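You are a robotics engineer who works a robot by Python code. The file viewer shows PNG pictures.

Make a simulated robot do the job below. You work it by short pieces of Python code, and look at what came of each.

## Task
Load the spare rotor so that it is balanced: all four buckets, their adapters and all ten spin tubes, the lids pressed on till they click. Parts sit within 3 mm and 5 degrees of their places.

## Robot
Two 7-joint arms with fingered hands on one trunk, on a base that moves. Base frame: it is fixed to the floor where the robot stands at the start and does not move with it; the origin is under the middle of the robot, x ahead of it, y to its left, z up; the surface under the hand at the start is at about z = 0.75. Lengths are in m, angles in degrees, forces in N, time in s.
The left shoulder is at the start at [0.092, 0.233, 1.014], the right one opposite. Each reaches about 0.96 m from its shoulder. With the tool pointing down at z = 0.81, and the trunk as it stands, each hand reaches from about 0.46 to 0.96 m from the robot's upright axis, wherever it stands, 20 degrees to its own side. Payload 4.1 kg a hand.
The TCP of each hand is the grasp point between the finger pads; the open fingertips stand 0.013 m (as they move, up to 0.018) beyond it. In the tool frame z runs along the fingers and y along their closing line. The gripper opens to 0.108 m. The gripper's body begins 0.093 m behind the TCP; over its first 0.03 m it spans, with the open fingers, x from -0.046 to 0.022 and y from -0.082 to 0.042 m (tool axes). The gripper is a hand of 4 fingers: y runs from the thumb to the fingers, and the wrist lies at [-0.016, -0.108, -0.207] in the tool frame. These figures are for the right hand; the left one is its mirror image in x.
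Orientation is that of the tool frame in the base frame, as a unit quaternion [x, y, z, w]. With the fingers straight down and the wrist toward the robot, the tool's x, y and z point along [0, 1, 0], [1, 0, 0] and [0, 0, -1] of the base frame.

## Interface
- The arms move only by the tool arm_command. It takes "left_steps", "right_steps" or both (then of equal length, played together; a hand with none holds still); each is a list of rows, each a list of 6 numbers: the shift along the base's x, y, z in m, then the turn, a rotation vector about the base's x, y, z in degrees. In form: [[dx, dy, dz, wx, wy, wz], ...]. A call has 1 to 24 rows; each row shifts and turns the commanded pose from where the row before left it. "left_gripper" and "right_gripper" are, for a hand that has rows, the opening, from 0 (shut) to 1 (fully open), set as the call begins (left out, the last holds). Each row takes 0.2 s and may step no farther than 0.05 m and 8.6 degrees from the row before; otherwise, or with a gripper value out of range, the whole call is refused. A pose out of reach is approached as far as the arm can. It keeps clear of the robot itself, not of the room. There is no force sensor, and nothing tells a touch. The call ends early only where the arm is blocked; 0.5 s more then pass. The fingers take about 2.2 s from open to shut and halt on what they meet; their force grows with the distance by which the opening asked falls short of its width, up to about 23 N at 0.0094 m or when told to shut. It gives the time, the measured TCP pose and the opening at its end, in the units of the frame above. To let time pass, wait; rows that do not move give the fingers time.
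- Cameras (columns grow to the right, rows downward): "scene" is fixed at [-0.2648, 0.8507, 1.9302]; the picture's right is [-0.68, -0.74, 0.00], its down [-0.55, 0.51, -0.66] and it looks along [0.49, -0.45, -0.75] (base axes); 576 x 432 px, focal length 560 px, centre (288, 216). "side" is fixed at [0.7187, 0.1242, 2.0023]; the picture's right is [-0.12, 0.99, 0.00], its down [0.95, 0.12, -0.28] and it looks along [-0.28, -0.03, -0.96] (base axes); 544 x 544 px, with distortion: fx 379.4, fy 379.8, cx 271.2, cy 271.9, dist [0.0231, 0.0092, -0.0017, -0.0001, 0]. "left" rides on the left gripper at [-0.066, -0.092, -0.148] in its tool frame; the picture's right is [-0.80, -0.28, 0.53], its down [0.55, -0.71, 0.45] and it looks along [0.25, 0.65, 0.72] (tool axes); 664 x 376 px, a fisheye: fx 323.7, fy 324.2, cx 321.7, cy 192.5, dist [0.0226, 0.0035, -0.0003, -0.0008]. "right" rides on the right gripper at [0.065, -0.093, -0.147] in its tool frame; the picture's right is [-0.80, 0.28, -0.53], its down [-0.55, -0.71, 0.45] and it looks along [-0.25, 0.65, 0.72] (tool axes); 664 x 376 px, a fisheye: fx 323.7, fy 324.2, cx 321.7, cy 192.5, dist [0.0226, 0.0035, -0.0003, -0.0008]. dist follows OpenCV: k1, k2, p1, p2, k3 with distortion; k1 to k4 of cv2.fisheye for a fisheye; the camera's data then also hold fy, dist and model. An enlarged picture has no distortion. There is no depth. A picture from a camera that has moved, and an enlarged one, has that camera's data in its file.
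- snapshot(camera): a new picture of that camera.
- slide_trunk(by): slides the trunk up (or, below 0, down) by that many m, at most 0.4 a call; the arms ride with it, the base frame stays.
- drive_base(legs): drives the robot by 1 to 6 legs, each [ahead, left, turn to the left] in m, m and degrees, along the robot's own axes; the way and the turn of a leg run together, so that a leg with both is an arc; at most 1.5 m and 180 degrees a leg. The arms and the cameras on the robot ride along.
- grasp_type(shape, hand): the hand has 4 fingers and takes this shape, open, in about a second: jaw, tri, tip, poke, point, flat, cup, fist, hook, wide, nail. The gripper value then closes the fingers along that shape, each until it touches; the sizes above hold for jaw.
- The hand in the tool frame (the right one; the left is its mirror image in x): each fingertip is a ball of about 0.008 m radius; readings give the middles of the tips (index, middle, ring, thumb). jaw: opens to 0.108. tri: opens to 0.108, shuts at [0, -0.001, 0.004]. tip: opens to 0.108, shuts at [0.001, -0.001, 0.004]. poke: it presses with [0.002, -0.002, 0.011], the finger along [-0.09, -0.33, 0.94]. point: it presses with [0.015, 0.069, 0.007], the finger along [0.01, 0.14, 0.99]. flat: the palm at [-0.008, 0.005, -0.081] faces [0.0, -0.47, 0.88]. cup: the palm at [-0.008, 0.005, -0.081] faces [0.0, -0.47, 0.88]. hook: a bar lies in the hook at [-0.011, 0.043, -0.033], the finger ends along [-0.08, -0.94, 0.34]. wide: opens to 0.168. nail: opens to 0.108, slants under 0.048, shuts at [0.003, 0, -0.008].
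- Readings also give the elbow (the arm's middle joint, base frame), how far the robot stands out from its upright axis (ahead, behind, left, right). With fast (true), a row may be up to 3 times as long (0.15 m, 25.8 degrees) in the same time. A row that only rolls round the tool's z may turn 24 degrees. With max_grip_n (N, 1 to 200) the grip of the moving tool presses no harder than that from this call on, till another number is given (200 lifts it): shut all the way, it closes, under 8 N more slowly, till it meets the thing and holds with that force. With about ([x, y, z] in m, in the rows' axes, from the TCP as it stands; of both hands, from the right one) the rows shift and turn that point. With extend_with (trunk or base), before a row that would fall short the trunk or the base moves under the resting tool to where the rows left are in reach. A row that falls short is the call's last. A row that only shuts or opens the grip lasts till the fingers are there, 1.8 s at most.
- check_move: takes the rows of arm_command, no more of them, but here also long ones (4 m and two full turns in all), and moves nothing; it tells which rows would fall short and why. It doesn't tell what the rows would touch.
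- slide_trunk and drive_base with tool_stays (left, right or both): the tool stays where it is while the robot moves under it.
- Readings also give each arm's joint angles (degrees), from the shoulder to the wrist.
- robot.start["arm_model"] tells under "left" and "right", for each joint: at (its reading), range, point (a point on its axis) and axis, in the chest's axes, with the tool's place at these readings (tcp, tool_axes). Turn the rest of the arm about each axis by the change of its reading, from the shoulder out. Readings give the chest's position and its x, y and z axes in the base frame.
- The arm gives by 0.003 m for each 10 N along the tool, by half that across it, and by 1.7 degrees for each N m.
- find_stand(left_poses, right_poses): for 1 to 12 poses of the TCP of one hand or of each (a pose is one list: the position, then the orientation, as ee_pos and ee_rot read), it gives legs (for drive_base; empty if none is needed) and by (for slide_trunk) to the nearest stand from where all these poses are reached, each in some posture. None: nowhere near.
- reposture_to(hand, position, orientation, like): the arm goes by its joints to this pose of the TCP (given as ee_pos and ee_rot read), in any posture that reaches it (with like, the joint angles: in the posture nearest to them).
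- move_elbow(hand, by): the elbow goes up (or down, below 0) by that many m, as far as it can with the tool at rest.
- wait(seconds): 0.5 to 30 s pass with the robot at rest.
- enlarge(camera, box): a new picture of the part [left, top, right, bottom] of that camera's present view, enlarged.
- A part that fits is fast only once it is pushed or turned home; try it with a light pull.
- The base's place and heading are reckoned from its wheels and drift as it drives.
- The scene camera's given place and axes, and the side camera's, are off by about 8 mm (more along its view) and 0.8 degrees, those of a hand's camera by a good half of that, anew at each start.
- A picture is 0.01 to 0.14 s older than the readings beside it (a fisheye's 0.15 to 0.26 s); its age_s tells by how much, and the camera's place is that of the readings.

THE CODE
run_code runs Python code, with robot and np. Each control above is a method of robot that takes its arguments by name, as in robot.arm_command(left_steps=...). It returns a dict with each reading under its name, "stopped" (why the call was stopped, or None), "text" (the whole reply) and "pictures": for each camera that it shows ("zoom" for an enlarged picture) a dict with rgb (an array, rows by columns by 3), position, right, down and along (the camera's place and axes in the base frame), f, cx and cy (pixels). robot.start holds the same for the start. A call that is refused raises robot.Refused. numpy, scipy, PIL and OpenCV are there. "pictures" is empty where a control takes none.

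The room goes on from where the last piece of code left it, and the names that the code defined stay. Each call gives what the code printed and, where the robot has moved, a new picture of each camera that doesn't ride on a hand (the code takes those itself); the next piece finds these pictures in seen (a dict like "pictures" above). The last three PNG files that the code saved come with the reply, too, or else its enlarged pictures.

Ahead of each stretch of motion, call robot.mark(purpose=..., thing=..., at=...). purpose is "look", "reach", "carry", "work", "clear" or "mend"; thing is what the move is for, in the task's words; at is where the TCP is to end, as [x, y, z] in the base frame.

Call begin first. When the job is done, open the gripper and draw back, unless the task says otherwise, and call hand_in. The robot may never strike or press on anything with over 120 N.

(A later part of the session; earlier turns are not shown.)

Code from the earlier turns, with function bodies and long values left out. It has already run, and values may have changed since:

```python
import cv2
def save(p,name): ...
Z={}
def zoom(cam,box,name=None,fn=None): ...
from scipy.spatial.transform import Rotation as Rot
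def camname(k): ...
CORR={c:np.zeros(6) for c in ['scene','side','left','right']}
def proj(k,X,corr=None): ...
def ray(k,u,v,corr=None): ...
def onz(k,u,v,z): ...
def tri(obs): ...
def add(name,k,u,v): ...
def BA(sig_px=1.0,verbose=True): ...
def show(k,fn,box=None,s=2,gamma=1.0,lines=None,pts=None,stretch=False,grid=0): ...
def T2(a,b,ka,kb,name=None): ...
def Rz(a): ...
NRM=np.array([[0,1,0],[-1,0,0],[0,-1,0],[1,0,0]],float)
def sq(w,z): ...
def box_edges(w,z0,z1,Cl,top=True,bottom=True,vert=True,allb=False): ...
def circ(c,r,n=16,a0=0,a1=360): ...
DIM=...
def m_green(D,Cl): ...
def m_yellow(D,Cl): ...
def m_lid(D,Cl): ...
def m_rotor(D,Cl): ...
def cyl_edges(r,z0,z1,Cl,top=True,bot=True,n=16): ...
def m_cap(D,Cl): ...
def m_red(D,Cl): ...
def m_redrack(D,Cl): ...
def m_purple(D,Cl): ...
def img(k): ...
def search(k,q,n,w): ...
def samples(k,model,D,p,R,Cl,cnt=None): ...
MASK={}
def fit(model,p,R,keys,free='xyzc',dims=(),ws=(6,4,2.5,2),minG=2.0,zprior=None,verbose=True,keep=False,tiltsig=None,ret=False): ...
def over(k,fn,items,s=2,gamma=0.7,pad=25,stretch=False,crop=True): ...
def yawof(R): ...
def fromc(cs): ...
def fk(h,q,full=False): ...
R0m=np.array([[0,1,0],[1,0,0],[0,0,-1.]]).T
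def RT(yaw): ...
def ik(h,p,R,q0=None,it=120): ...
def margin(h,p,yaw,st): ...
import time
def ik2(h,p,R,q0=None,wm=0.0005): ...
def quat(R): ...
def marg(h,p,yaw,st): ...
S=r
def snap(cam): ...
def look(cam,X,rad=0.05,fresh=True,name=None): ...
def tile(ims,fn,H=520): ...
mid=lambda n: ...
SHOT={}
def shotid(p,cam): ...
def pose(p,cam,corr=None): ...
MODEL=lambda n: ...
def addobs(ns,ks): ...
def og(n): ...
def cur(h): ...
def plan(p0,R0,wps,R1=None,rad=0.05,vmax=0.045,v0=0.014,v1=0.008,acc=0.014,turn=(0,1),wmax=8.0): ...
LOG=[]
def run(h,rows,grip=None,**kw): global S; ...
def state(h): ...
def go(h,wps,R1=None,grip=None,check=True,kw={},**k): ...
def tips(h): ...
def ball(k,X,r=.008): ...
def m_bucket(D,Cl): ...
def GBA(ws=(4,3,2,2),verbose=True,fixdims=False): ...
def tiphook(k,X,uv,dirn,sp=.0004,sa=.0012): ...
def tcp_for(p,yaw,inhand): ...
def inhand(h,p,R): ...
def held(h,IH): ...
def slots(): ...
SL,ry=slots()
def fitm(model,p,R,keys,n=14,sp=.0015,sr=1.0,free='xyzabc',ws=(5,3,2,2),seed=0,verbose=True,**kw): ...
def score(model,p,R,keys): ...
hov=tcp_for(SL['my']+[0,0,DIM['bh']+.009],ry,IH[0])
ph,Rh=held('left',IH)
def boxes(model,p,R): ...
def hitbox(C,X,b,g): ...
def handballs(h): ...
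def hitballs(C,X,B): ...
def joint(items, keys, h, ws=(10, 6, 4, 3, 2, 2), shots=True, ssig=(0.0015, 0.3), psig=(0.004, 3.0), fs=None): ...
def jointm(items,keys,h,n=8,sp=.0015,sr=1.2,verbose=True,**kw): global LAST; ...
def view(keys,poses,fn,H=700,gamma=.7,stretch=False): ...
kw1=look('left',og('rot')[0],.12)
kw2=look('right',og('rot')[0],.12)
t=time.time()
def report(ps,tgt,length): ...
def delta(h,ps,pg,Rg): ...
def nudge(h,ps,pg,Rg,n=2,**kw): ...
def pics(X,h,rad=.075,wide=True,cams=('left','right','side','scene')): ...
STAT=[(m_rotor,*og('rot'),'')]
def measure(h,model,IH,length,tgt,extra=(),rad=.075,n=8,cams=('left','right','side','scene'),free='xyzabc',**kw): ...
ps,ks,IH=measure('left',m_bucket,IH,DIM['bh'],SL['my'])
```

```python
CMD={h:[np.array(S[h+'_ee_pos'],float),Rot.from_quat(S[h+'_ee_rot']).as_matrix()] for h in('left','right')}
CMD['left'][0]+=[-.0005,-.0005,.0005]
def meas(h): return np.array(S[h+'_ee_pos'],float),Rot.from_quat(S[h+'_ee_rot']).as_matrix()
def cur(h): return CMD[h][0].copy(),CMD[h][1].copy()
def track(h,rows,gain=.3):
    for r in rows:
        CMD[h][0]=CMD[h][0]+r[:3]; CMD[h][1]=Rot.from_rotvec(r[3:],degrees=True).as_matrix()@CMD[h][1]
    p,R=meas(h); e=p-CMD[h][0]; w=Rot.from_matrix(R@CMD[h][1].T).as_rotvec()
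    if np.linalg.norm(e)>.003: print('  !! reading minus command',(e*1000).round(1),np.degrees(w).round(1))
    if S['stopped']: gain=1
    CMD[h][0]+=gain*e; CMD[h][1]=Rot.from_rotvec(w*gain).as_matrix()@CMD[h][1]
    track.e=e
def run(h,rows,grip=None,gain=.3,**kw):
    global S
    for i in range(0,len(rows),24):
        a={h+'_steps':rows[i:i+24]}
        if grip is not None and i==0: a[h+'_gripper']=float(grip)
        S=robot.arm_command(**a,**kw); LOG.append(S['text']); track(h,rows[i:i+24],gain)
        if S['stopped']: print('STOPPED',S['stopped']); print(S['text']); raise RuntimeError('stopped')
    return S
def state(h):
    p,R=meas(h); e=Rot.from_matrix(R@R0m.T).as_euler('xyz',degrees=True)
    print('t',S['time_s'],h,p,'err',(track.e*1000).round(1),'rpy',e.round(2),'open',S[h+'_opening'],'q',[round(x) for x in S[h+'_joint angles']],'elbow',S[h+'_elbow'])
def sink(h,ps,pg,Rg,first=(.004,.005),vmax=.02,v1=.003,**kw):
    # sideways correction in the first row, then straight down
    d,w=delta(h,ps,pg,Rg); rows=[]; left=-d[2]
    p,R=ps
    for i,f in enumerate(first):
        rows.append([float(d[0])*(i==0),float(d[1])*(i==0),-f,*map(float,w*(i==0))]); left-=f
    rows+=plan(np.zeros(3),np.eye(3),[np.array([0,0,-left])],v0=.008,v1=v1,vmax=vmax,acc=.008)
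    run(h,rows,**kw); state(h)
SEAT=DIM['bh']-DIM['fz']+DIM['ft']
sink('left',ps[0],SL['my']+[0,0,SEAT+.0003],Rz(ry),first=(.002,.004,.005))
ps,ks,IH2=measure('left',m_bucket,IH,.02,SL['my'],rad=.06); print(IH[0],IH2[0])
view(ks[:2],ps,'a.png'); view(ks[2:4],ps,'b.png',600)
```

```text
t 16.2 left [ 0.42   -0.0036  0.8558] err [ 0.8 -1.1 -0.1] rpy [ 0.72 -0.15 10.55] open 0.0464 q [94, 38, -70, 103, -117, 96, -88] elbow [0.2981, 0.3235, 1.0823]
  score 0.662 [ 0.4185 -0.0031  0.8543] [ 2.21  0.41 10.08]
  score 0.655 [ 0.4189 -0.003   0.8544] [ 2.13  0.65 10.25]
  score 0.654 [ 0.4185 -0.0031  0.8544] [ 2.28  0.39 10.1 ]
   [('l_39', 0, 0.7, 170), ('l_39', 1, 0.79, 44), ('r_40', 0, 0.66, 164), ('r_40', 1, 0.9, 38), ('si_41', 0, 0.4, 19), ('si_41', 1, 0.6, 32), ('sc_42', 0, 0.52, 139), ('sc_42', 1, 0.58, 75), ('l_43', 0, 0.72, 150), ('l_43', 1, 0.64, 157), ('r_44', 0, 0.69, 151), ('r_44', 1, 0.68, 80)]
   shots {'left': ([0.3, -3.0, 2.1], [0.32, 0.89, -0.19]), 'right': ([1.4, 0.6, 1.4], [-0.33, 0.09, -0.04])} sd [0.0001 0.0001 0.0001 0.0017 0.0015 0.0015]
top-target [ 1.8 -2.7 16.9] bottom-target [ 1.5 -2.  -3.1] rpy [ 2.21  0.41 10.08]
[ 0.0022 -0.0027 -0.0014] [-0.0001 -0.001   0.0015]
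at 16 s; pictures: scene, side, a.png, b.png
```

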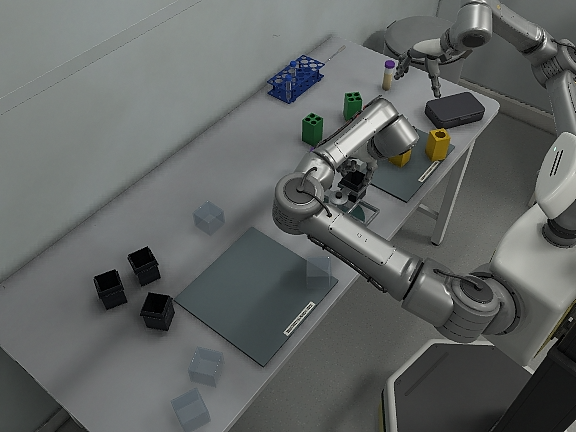

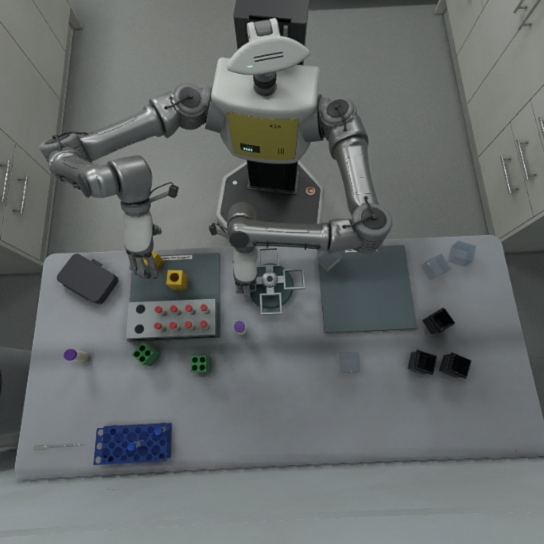

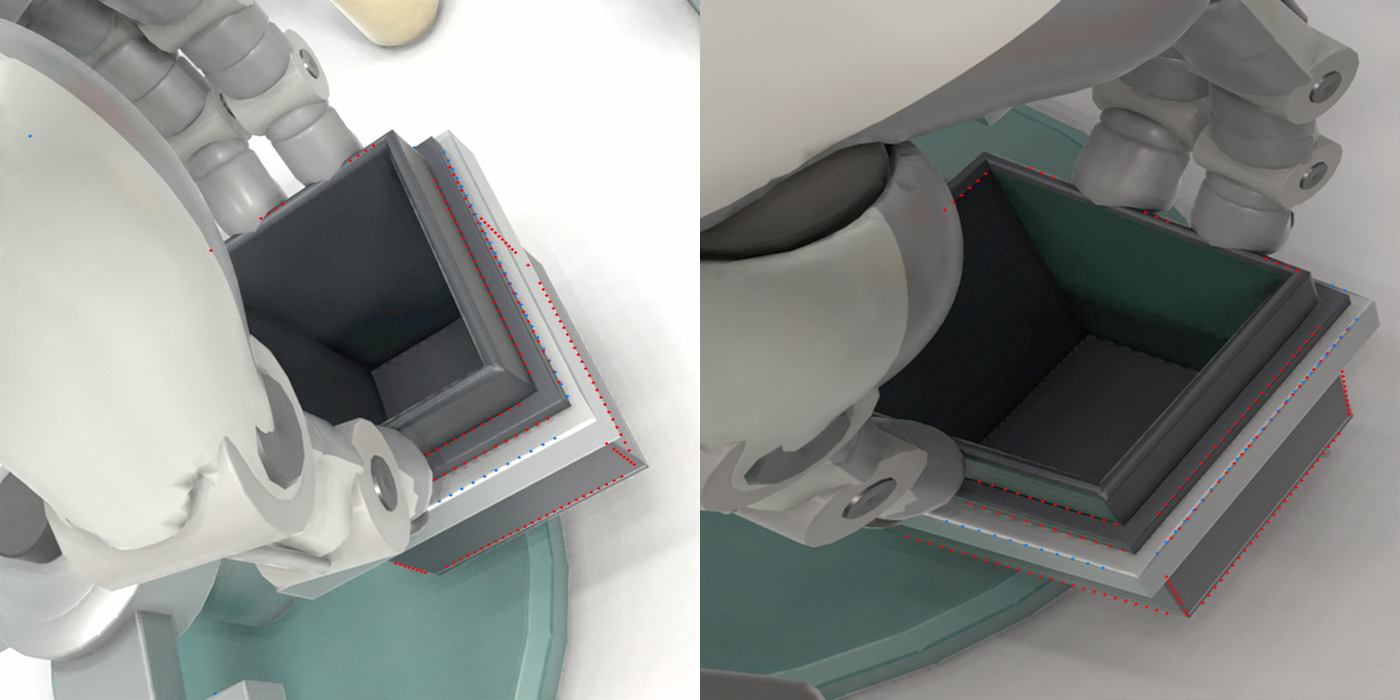

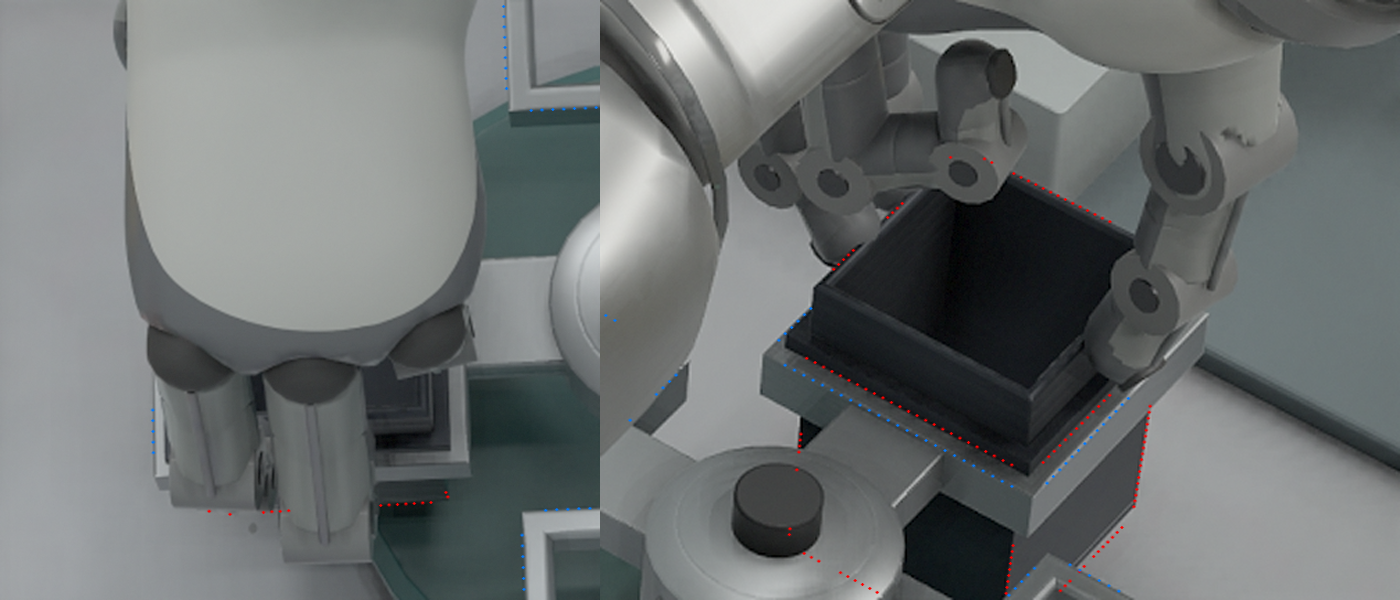

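```python
def boxes(model,p,R,_old=boxes):
    if model.__name__=='m_rotor':
        o,i=DIM['Fo']/2,.0275; B=[]
        for n in NRM:
            c=p+R@n*DIM['Fr']
            for lo,hi in [((-o,-o),(-i,o)),((i,-o),(o,o)),((-o,-o),(o,-i)),((-o,i),(o,o))]: B.append((c,R,np.r_[lo,-.012],np.r_[hi,0]))
        B.append((p,R,np.array([-.022,-.022,-.03]),np.array([.022,.022,.008]))); B.append((p,R,np.array([-.008,-.008,-.08]),np.array([.008,.008,.017])))
        B.append((p,R,np.array([-.045,-.011,-.014]),np.array([.045,.011,-.002]))); B.append((p,R,np.array([-.011,-.045,-.014]),np.array([.011,.045,-.002])))
        return B
    return _old(model,p,R)
MOUNT={}
for h in('left','right'):
    ts=[];Rs=[]
    for pic,rd in [(robot.start['pictures'][h],robot.start),(Z[snap(h)],S)]:
        t=np.array(rd[h+'_ee_pos']); R=Rot.from_quat(rd[h+'_ee_rot']).as_matrix()
        ts.append(R.T@(pic['position']-t)); Rs.append(R.T@np.array([pic['right'],pic['down'],pic['along']]).T)
    print(h,ts); MOUNT[h]=(np.mean(ts,0),Rot.from_matrix(Rs).mean().as_matrix())
def toolfrom(k):
    h=camname(k); C,R=pose(Z[k],h); c=CORR[h]; Rn=R@cv2.Rodrigues(c[3:].copy())[0].T; Cn=C-Rn@c[:3]
    Rt=Rn@MOUNT[h][1].T; return Cn-Rt@MOUNT[h][0],Rt
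def release_and_reach(h,grip,tgt,yaw,ztrav,thing,prev,rad=[.05,.05],turn=(.1,.8),via=[]):
    t,_=cur(h)
    robot.mark(purpose='clear',thing=prev,at=[float(t[0]),float(t[1]),float(ztrav)])
    run(h,[[0]*6],grip)
    robot.mark(purpose='reach',thing=thing,at=[*map(float,tgt)])
    go(h,[np.r_[t[:2],ztrav]]+via+[np.r_[tgt[:2],ztrav],tgt],yaw,rad=rad,turn=turn,v0=.012,v1=.006)
def pregrasp(h,n,want,rad=.07,model=None,fn='a.png',off=.025):
    p,R=og(n); k=look(h,p-[0,0,off],rad)
    ps=jointm([(model or MODEL(n),p,R,'xyzc' if n[0] in'BGYL' else 'xyz')],[k],h,n=6,shots=False,verbose=False,psig=(.002,1.))
    t,Rt=toolfrom(k); e=Rt.T@(ps[0][0]-t)
    ye=(yawof(ps[0][1])-yawof(Rt@R0m.T)+45)%90-45
    print('seen-model',((ps[0][0]-p)*1000).round(1),'in tool',(e*1000).round(1),'yaw err %.1f'%ye)
    if fn: view([k],ps,fn)
    return Rt@(e-want),ye,(e,Rt.T@ps[0][1])
WB=np.array([.002,0,-.0035])
p,R=og('BA'); y=yawof(R)
release_and_reach('left',.63,tcp_for(p,y,WB),y,.925,'bucket','bucket')
d,ye,IH=pregrasp('left','BA',WB)
kr=[look('scene',og('rot')[0],.13),look('side',og('rot')[0],.13)]
ps=jointm([(m_rotor,*og('rot'),'xyzabc'),(m_bucket,SL['my']+[0,0,SEAT],Rz(ry),'xyzabc')],kr,None,n=4); print(og('rot')[0],ry); report(ps[1],SL['my'],.02)
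view(kr,ps,'b.png')
```

```text
left [array([-0.0656, -0.093 , -0.148 ]), array([-0.0643, -0.0926, -0.1474])]
right [array([ 0.0646, -0.093 , -0.1466]), array([ 0.0654, -0.092 , -0.1465])]
  !! reading minus command [ 2.6 -0.4  2.2] [ 0.1 -0.1  0.3]
t 22.7 left [0.4652 0.6155 0.8301] err [ 2.6 -0.4  2.2] rpy [ 0.05 -0.1  37.28] open 0.0674 q [66, 94, -68, 80, -104, 59, -134] elbow [0.0367, 0.5984, 1.0769]
seen-model [ 0.4  1.1 -3. ] in tool [ 2.3  0.2 -0.8] yaw err -0.2
  score 0.783 [0.4036 0.0753 0.8375] [ 0.02 -0.23  9.79]
  score 0.783 [0.4036 0.0753 0.8375] [ 0.03 -0.23  9.79]
  score 0.782 [0.4036 0.0753 0.8375] [ 0.01 -0.22  9.78]
   [('sc_46', 0, 0.86, 272), ('sc_46', 1, 0.81, 78), ('si_47', 0, 0.7, 400), ('si_47', 1, 0.88, 120)]
   shots {} sd [0.0001 0.0001 0.0002 0.0029 0.0027 0.0013]
[0.4038 0.0751 0.8374] 9.739916961063342
top-target [ 0.5 -0.4 19.1] bottom-target [ 0.5 -0.4 -0.9] rpy [ 0.13 -0.03  9.64]
at 23 s; pictures: scene, side, a.png, b.png
```

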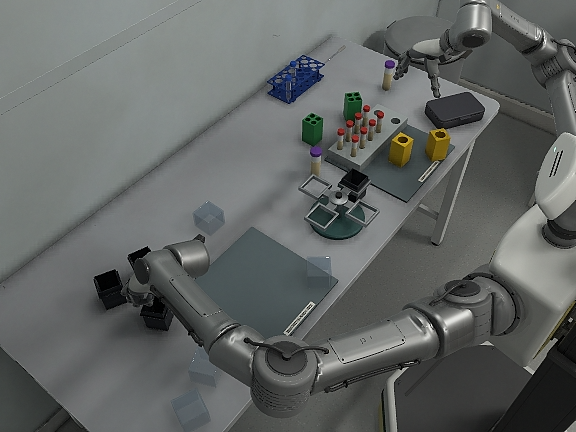

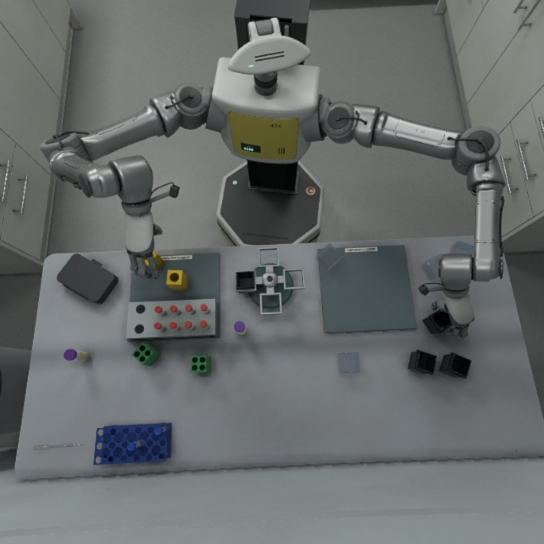

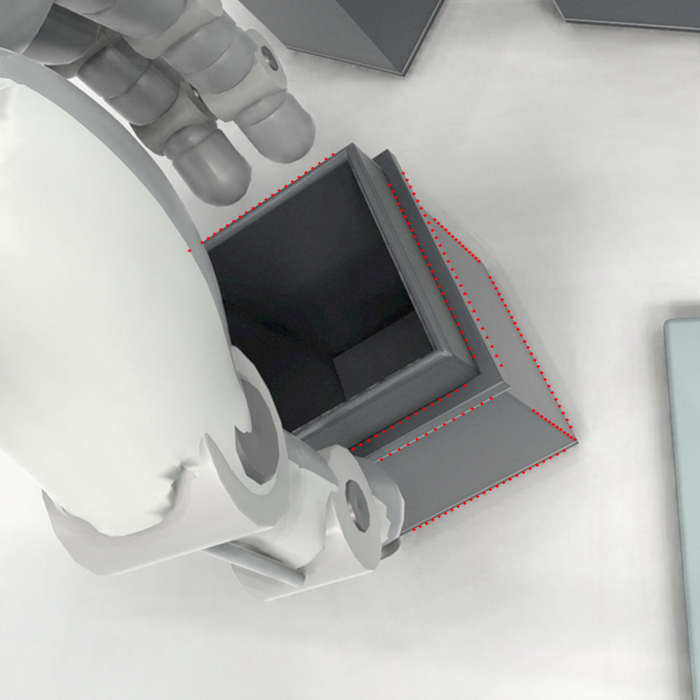

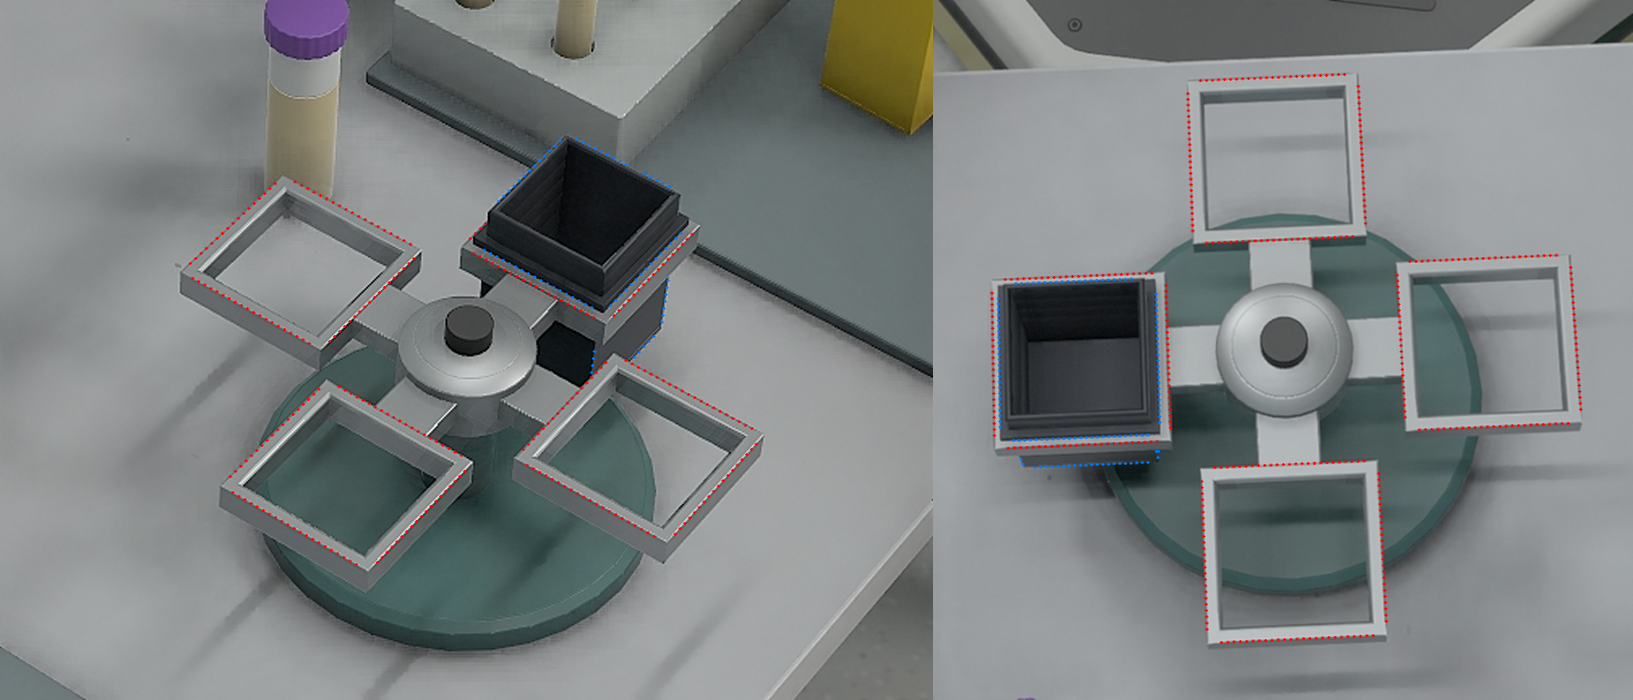

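```python
STAT.append((m_bucket,*ps[1],'')); BK={'my':ps[1]}
r=robot.snapshot(camera='left'); print(list(r.keys()), r.get('left_ee_pos'), S['left_ee_pos'])
def close(h,d,ye,force=18,thr=.0012):
    d=np.array(d); 
    if np.linalg.norm(d)>thr or abs(ye)>1.5:
        run(h,[[*map(float,d),0,0,float(ye)]],0.0,max_grip_n=force); run(h,[[0]*6],0.0)
    else: run(h,[[0]*6],0.0,max_grip_n=force)
    state(h)
def carry(h,IH,top,yaw,ztrav,thing,final,rad=[.05,.03],turn=(.12,.8),via=[],v0=.008):
    t,_=cur(h); hov=tcp_for(top,yaw,IH[0])
    robot.mark(purpose='carry',thing=thing,at=[*map(float,tcp_for(final,yaw,IH[0]))])
    go(h,[np.r_[t[:2],ztrav]]+via+[np.r_[hov[:2],ztrav],hov],yaw,rad=rad,turn=turn,v0=v0,v1=.005)
close('left',d*[1,1,.85],0)
IH=(np.array([.002,-.0008,-.003]),R0m.T)
carry('left',IH,SL['py']+[0,0,DIM['bh']+.006],ry,.96,'bucket',SL['py']+[0,0,SEAT])
ps,ks,IH=measure('left',m_bucket,IH,DIM['bh'],SL['py'])
view(ks[:2],ps,'a.png'); view(ks[2:4],ps,'b.png',600)
```

```text
['stopped', 'text', 'taken', 'pictures'] None [0.4652, 0.6155, 0.8301]
t 24.1 left [0.4645 0.6149 0.8263] err [ 0.8 -0.8 -0.1] rpy [ 0.    0.   37.28] open 0.0482 q [66, 94, -68, 80, -104, 58, -133] elbow [0.0402, 0.5952, 1.0799]
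t 28.8 left [0.3916 0.1495 0.9173] err [-0.4  0.8  0.2] rpy [-0.09 -0.07  9.66] open 0.0453 q [92, 64, -64, 117, -108, 92, -98] elbow [0.2098, 0.4754, 1.1136]
  score 0.746 [0.3899 0.1535 0.9212] [-1.17  0.19  8.84]
  score 0.744 [0.3899 0.1535 0.9212] [-1.17  0.16  8.85]
  score 0.742 [0.3898 0.1535 0.9212] [-1.15  0.12  8.94]
   [('l_48', 0, 0.71, 167), ('l_48', 1, 0.78, 118), ('si_49', 0, 0.72, 82), ('si_49', 1, 0.6, 107), ('sc_50', 0, 0.73, 160), ('sc_50', 1, 0.72, 161), ('sc_50', 2, 0.92, 31), ('l_51', 0, 0.77, 144), ('l_51', 1, 0.68, 294), ('l_51', 2, 0.84, 193), ('r_52', 0, 0.94, 30), ('r_52', 1, 0.79, 223), ('r_52', 2, 0.77, 206)]
   shots {'right': ([0.5, -0.1, -0.6], [-0.09, 0.16, 0.01]), 'left': ([-1.6, -1.0, 1.2], [0.2, -0.03, 0.1])} sd [0.0001 0.0001 0.0001 0.0014 0.002  0.0018]
top-target [-0.9  2.9 83.8] bottom-target [-0.9  1.4  7.1] rpy [-1.17  0.19  8.84]
at 29 s; pictures: scene, side, a.png, b.png
```

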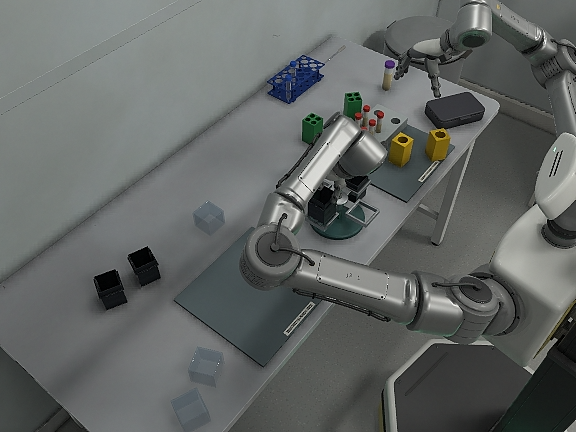

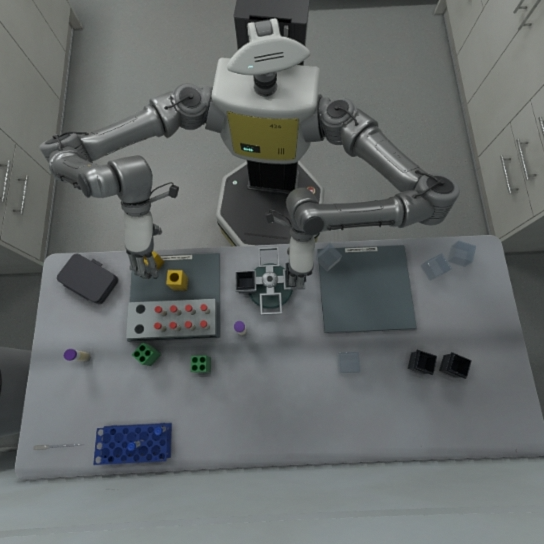

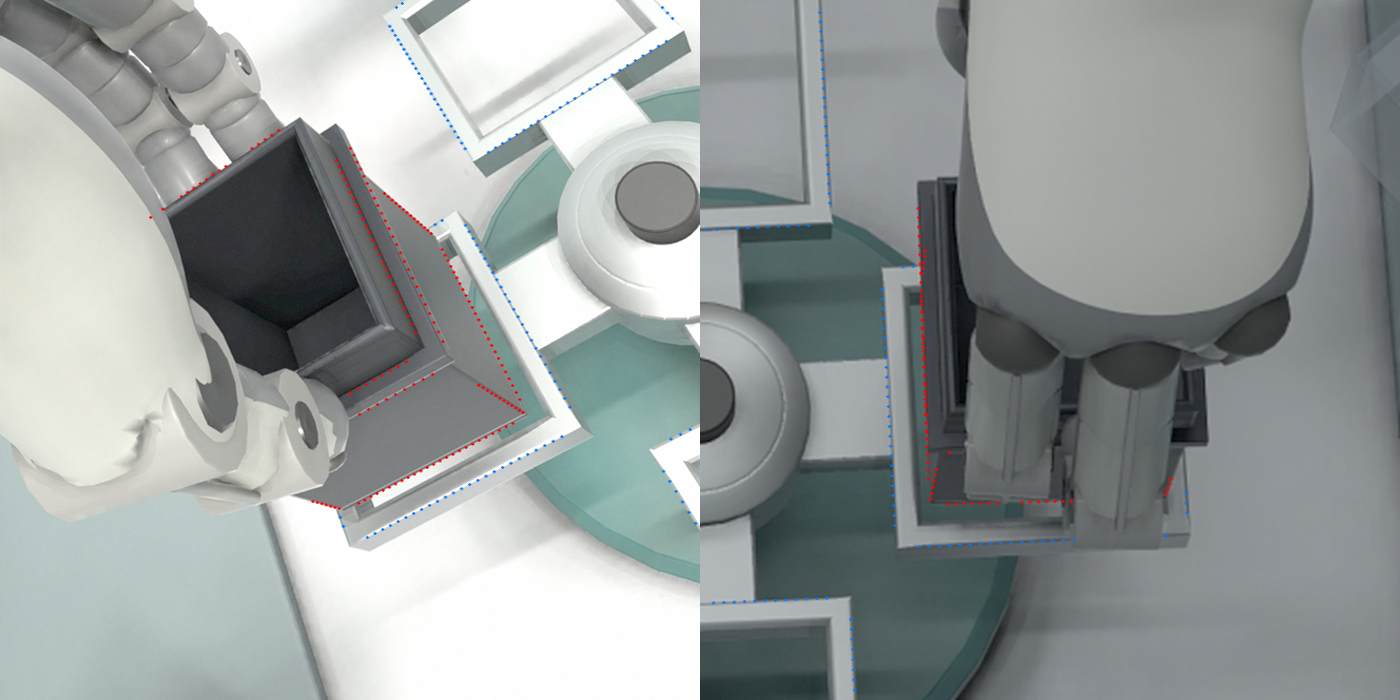

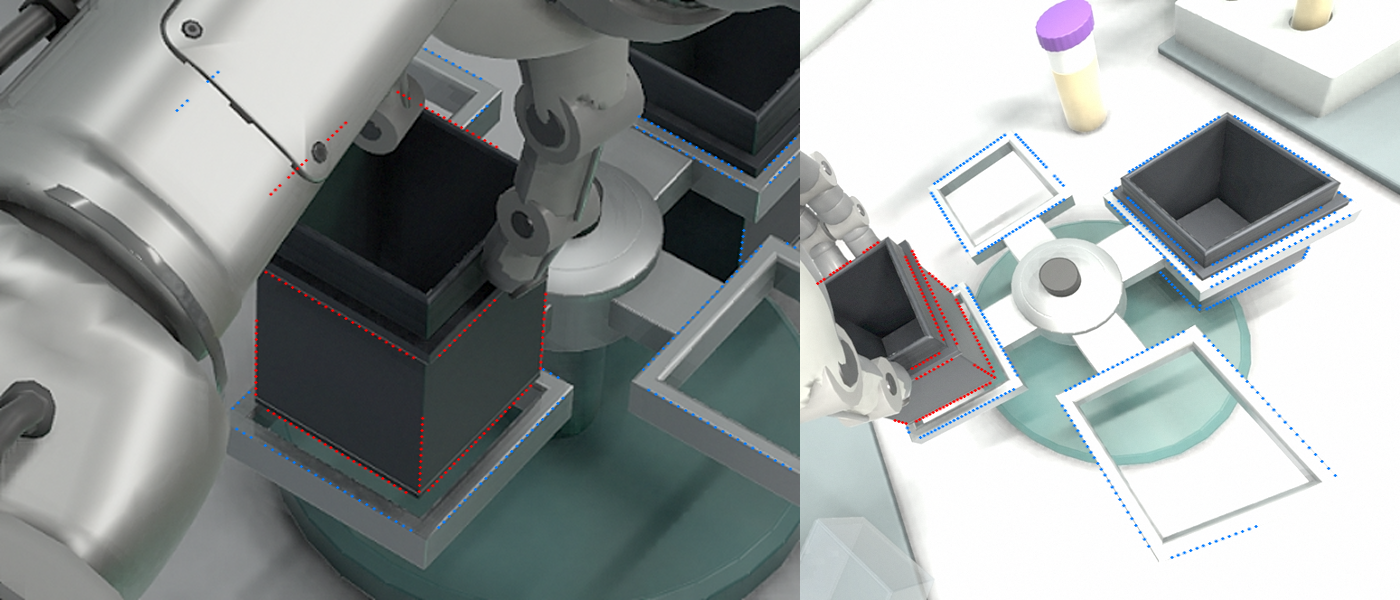

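```python
sink('left',ps[0],SL['py']+[0,0,SEAT+.0005],Rz(ry),first=(.002,.002,.004,.005))
ps,ks,IH2=measure('left',m_bucket,IH,.02,SL['py'],rad=.06,n=5); print(IH[0],IH2[0])
view(ks[:3],ps,'a.png',600)
```

```text
t 30.9 left [0.3921 0.1462 0.8531] err [-0.7  0.1  0.2] rpy [ 0.85 -0.49 10.55] open 0.0453 q [87, 61, -68, 120, -115, 91, -93] elbow [0.2266, 0.4649, 1.0843]
  score 0.745 [0.3903 0.1506 0.8574] [-0.13 -0.14  9.78]
  score 0.745 [0.3903 0.1506 0.8574] [-0.09 -0.11  9.81]
  score 0.745 [0.3903 0.1506 0.8574] [-0.09 -0.11  9.82]
   [('l_53', 0, 0.76, 147), ('l_53', 1, 0.81, 52), ('si_54', 0, 0.75, 39), ('si_54', 1, 0.61, 55), ('sc_55', 0, 0.64, 143), ('sc_55', 1, 0.76, 67), ('l_56', 0, 0.75, 102), ('l_56', 1, 0.74, 260), ('l_56', 2, 0.74, 197), ('r_57', 0, 0.82, 52), ('r_57', 1, 0.79, 220), ('r_57', 2, 0.76, 206)]
   shots {'left': ([-0.5, 0.2, 1.4], [-0.03, -0.03, -0.07]), 'right': ([0.3, -0.0, -1.0], [-0.05, 0.12, -0.03])} sd [0.0001 0.0001 0.0001 0.0017 0.0018 0.0018]
top-target [-0.5  0.1 20. ] bottom-target [-0.5  0.1 -0. ] rpy [-0.13 -0.14  9.78]
[ 0.0048 -0.0012 -0.004 ] [ 0.0049 -0.0014 -0.0044]
at 31 s; pictures: scene, side, a.png
```

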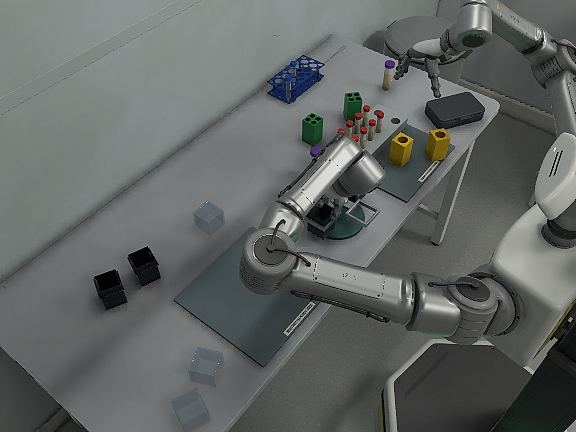

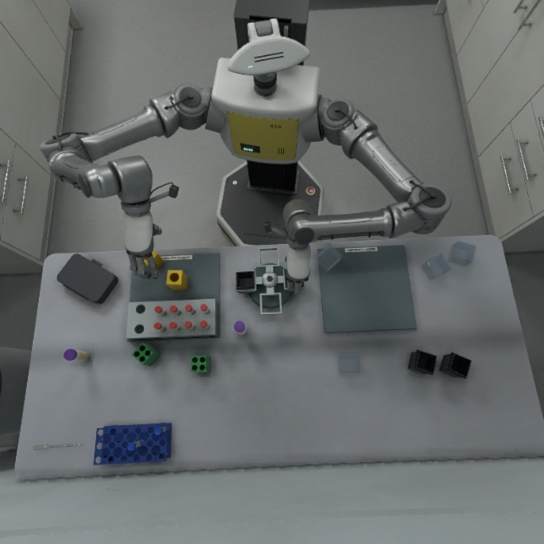

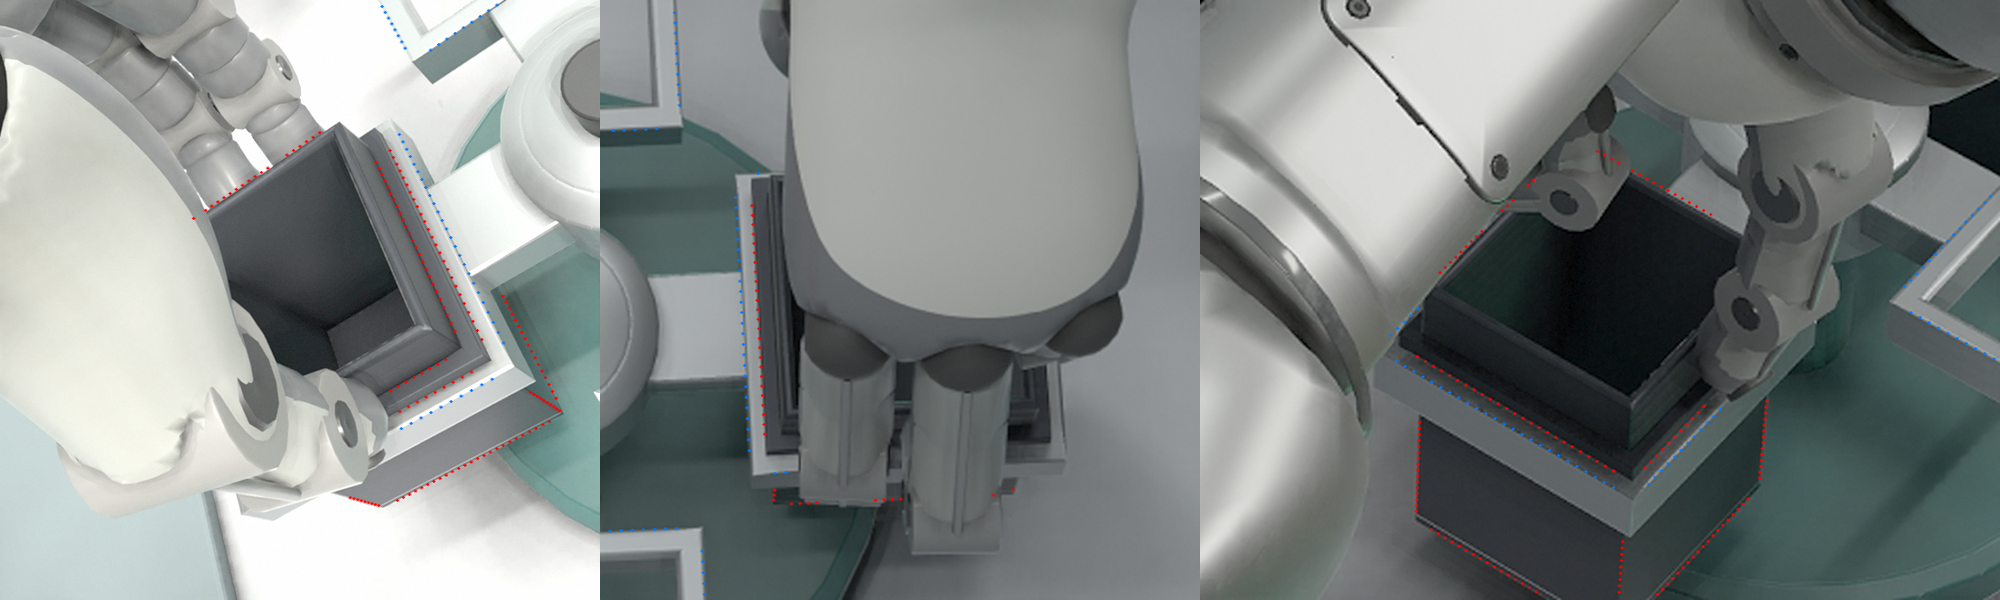

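```python
p,R=og('BB'); y=yawof(R)+90
release_and_reach('left',.63,tcp_for(p,y,WB)-[0,0,.001],y,.915,'bucket','bucket',turn=(.08,.85))
d,ye,IH=pregrasp('left','BB',WB)
def seated(slot,model,dz,store,fn='b.png',more=[]):
    kr=[look('scene',SL[slot],.08),look('side',SL[slot],.08),look('right',SL[slot],.08)]; kr=[k for k in kr if k]
    ps=jointm([(model,SL[slot]+[0,0,dz],Rz(ry),'xyzabc')]+STAT,kr,None,n=4,verbose=False); report(ps[0],SL[slot],.02)
    store[slot]=ps[0]; STAT.append((model,*ps[0],''))
    if fn: view(kr,ps,fn,500)
seated('py',m_bucket,SEAT,BK)
```

```text
t 36.0 left [0.5979 0.5712 0.8258] err [ 1.2  1.9 -1. ] rpy [ 0.01 -0.11 79.22] open 0.0684 q [81, 61, -71, 43, -122, 86, -102] elbow [0.2231, 0.4774, 1.0488]
seen-model [ 1.7  3.9 -2.1] in tool [ 0.8  1.2 -2.6] yaw err 0.5
top-target [-0.6 -0.  19.2] bottom-target [-0.6 -0.  -0.8] rpy [-0.01 -0.02  9.8 ]
at 36 s; pictures: scene, side, a.png, b.png
```

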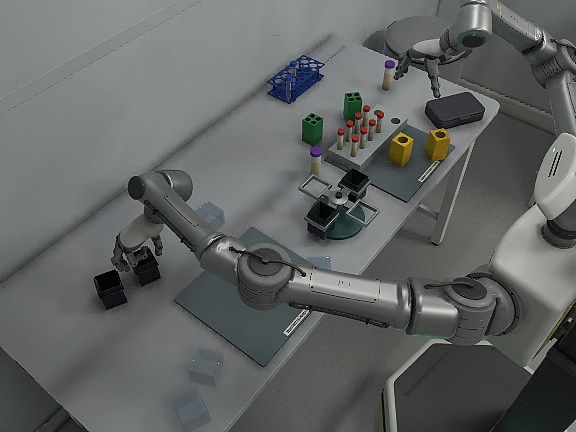

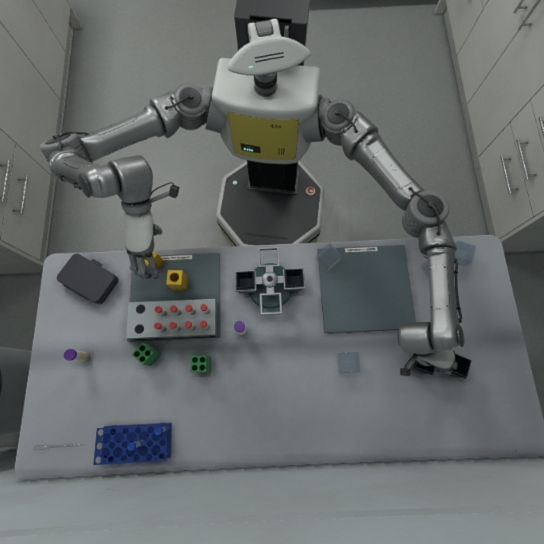

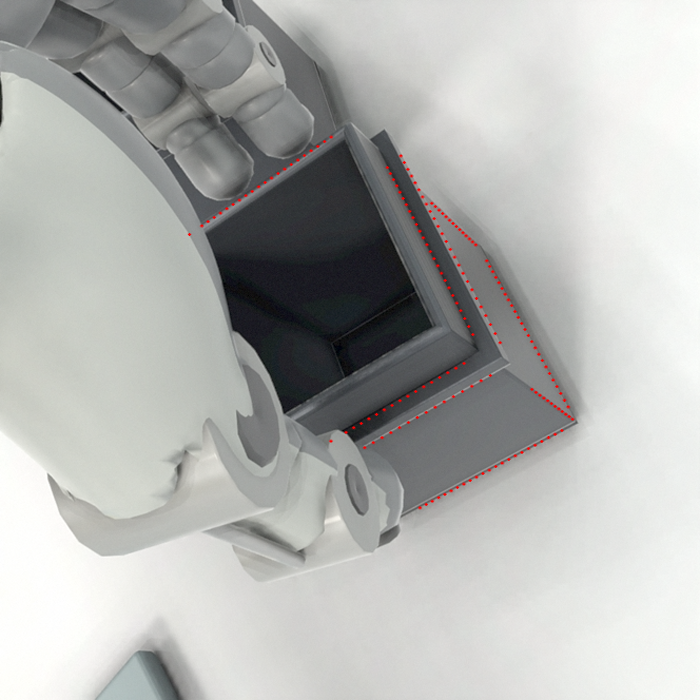

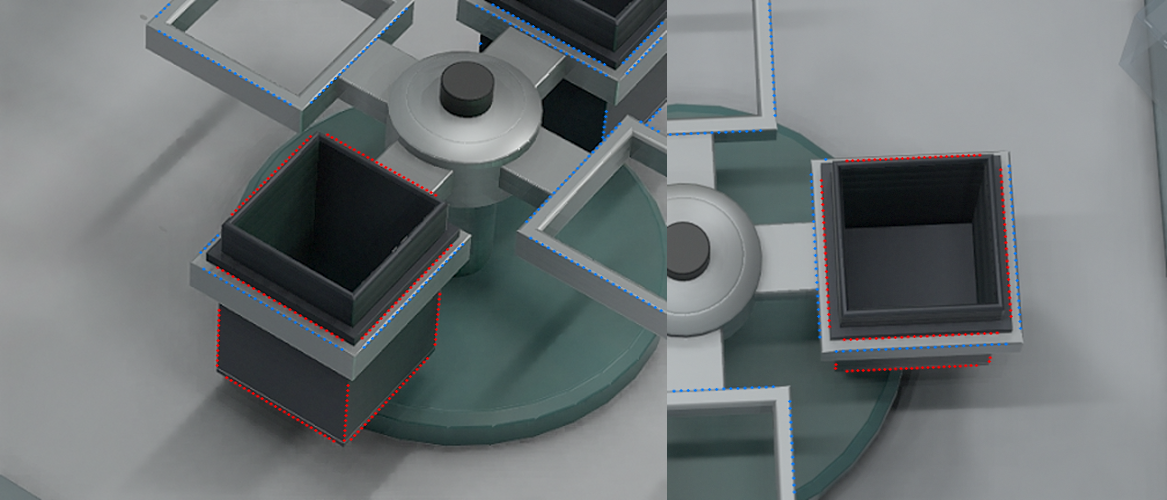

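```python
close('left',[0,0,0],0,force=14)
IH=(np.array([.003,-.0012,-.0035]),R0m.T)
carry('left',IH,SL['px']+[0,0,DIM['bh']+.006],ry,.955,'bucket',SL['px']+[0,0,SEAT])
ps,ks,IH=measure('left',m_bucket,IH,DIM['bh'],SL['px'])
view(ks[:2],ps,'a.png'); view(ks[2:4],ps,'b.png',600)
```

```text
t 38.0 left [0.5959 0.5705 0.8246] err [-1.2  0.6 -1.9] rpy [ 0.02 -0.23 79.22] open 0.0474 q [81, 61, -71, 43, -122, 86, -102] elbow [0.2229, 0.48, 1.0477]
t 42.7 left [0.4798 0.0856 0.9174] err [-1.1  0.3  0.8] rpy [0.19 0.31 9.82] open 0.0455 q [94, 50, -67, 97, -112, 90, -105] elbow [0.2636, 0.3997, 1.1064]
  score 0.689 [0.4778 0.0861 0.9222] [-0.89  0.98  9.58]
  score 0.687 [0.4778 0.0861 0.9222] [-0.86  0.95  9.57]
  score 0.678 [0.4779 0.0858 0.9221] [-0.63  0.95  9.48]
   [('l_61', 0, 0.69, 181), ('l_61', 1, 0.51, 92), ('l_61', 3, 0.8, 20), ('r_62', 0, 0.71, 223), ('r_62', 1, 0.73, 60), ('r_62', 2, 0.79, 16), ('r_62', 3, 0.74, 5), ('si_63', 0, 0.73, 30), ('si_63', 1, 0.55, 69), ('si_63', 2, 0.81, 53), ('si_63', 3, 0.48, 31), ('sc_64', 0, 0.58, 165), ('sc_64', 1, 0.73, 85), ('sc_64', 2, 0.84, 46), ('sc_64', 3, 0.47, 15), ('l_65', 0, 0.72, 158), ('l_65', 1, 0.71, 257), ('l_65', 2, 0.96, 49), ('l_65', 3, 0.68, 119), ('r_66', 0, 0.73, 196), ('r_66', 1, 0.72, 177), ('r_66', 2, 0.65, 206), ('r_66', 3, 0.65, 54)]
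   shots {'right': ([0.6, -0.2, 2.1], [-0.3, 0.22, 0.04]), 'left': ([-1.9, 0.5, 1.3], [-0.04, -0.07, -0.02])} sd [0.0001 0.0001 0.0001 0.0013 0.0016 0.0013]
top-target [-1.4 -1.9 84.8] bottom-target [-2.5 -3.3  8.1] rpy [-0.89  0.98  9.58]
at 43 s; pictures: scene, side, a.png, b.png
```

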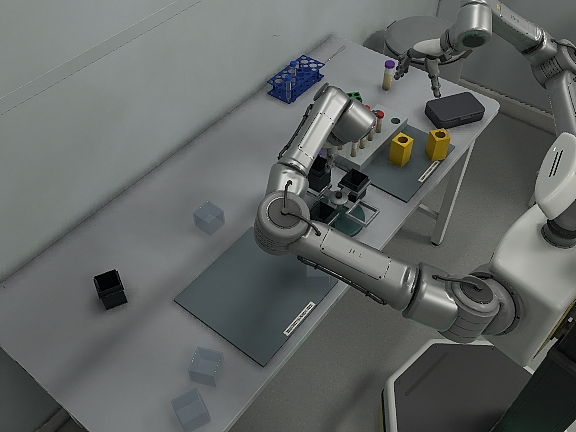

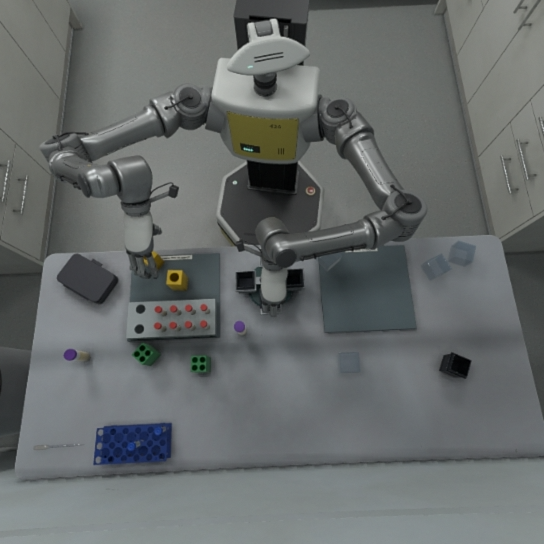

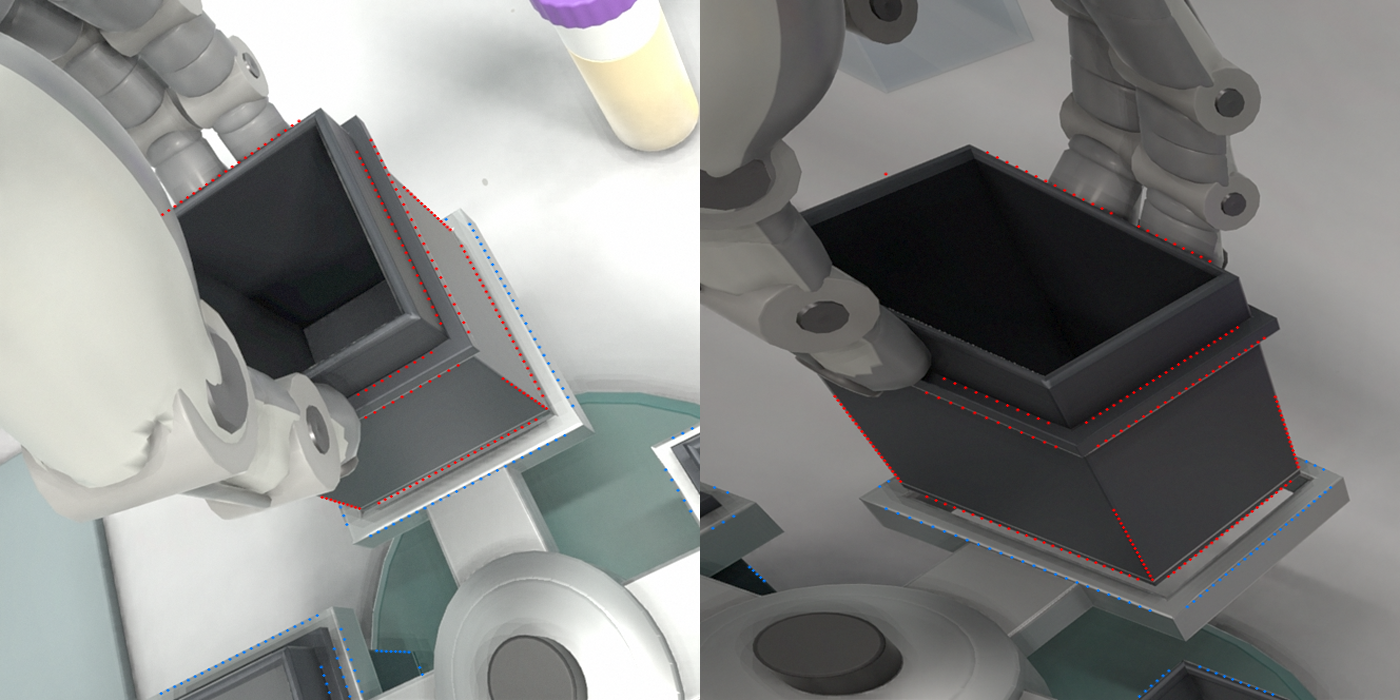

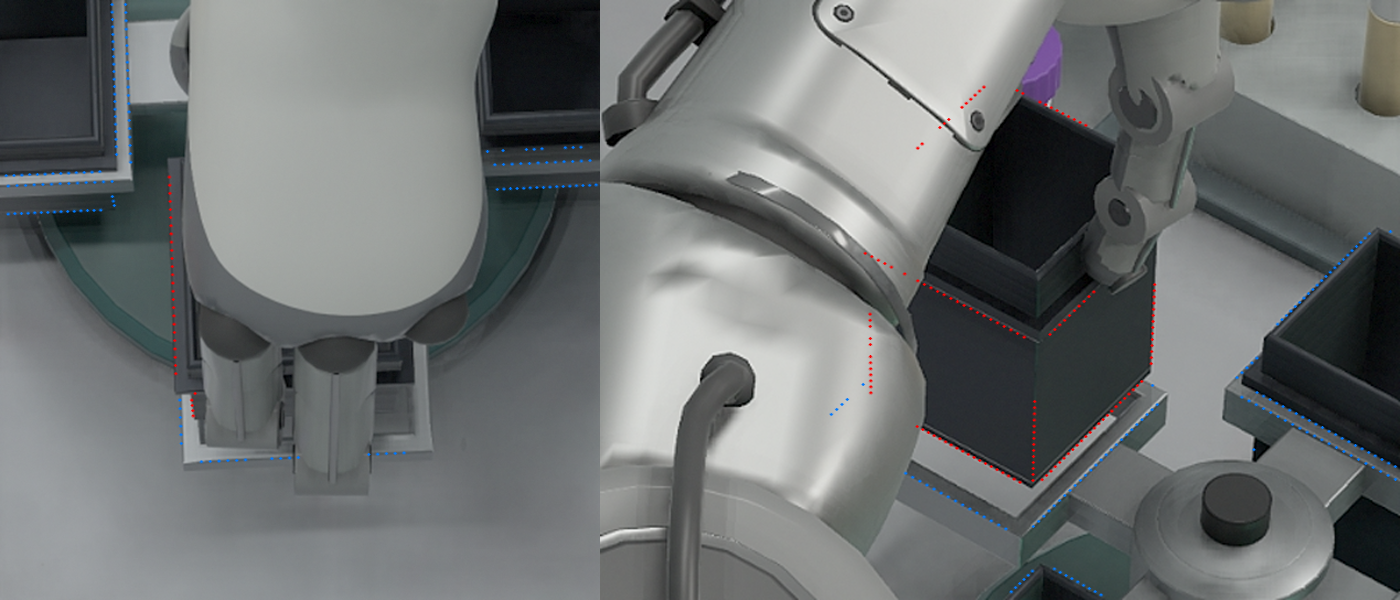

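```python
sink('left',ps[0],SL['px']+[0,0,SEAT+.0003],Rz(ry),first=(.002,.002,.004,.005))
ps,ks,IH2=measure('left',m_bucket,IH,.02,SL['px'],rad=.06,n=5); print(IH[0],IH2[0])
view(ks[:4],ps,'a.png',500)
```

```text
t 44.8 left [0.4824 0.0868 0.8514] err [ 0.4 -0.6 -0.1] rpy [ 0.91 -0.73  9.81] open 0.046 q [90, 49, -70, 100, -118, 87, -101] elbow [0.2704, 0.399, 1.075]
  score 0.689 [0.4804 0.0876 0.8572] [0.75 0.56 9.67]
  score 0.679 [0.4803 0.0875 0.8573] [1.09 0.41 9.79]
  score 0.667 [0.4804 0.0874 0.8573] [1.39 0.53 9.82]
   [('l_67', 0, 0.77, 141), ('l_67', 1, 0.78, 36), ('r_68', 0, 0.69, 164), ('r_68', 1, 0.71, 37), ('r_68', 2, 0.62, 21), ('si_69', 0, 0.94, 25), ('si_69', 1, 0.47, 47), ('si_69', 2, 0.74, 21), ('si_69', 3, 0.65, 15), ('sc_70', 0, 0.4, 108), ('sc_70', 1, 0.74, 51), ('sc_70', 2, 0.94, 15), ('sc_70', 3, 0.49, 27), ('l_71', 0, 0.78, 103), ('l_71', 1, 0.7, 195), ('l_71', 2, 0.93, 70), ('l_71', 3, 0.78, 111), ('r_72', 0, 0.73, 144), ('r_72', 1, 0.55, 160), ('r_72', 2, 0.7, 206), ('r_72', 3, 0.63, 55)]
   shots {'left': ([0.6, -0.5, 1.5], [0.4, 0.43, -0.19]), 'right': ([1.9, 0.3, 1.2], [-0.17, 0.6, -0.26])} sd [0.0001 0.     0.0001 0.0015 0.0016 0.0015]
top-target [ 1.2 -0.5 19.8] bottom-target [ 0.9 -0.2 -0.2] rpy [0.75 0.56 9.67]
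[ 0.0012 -0.0026 -0.0053] [ 0.0007 -0.0016 -0.0057]
at 45 s; pictures: scene, side
```

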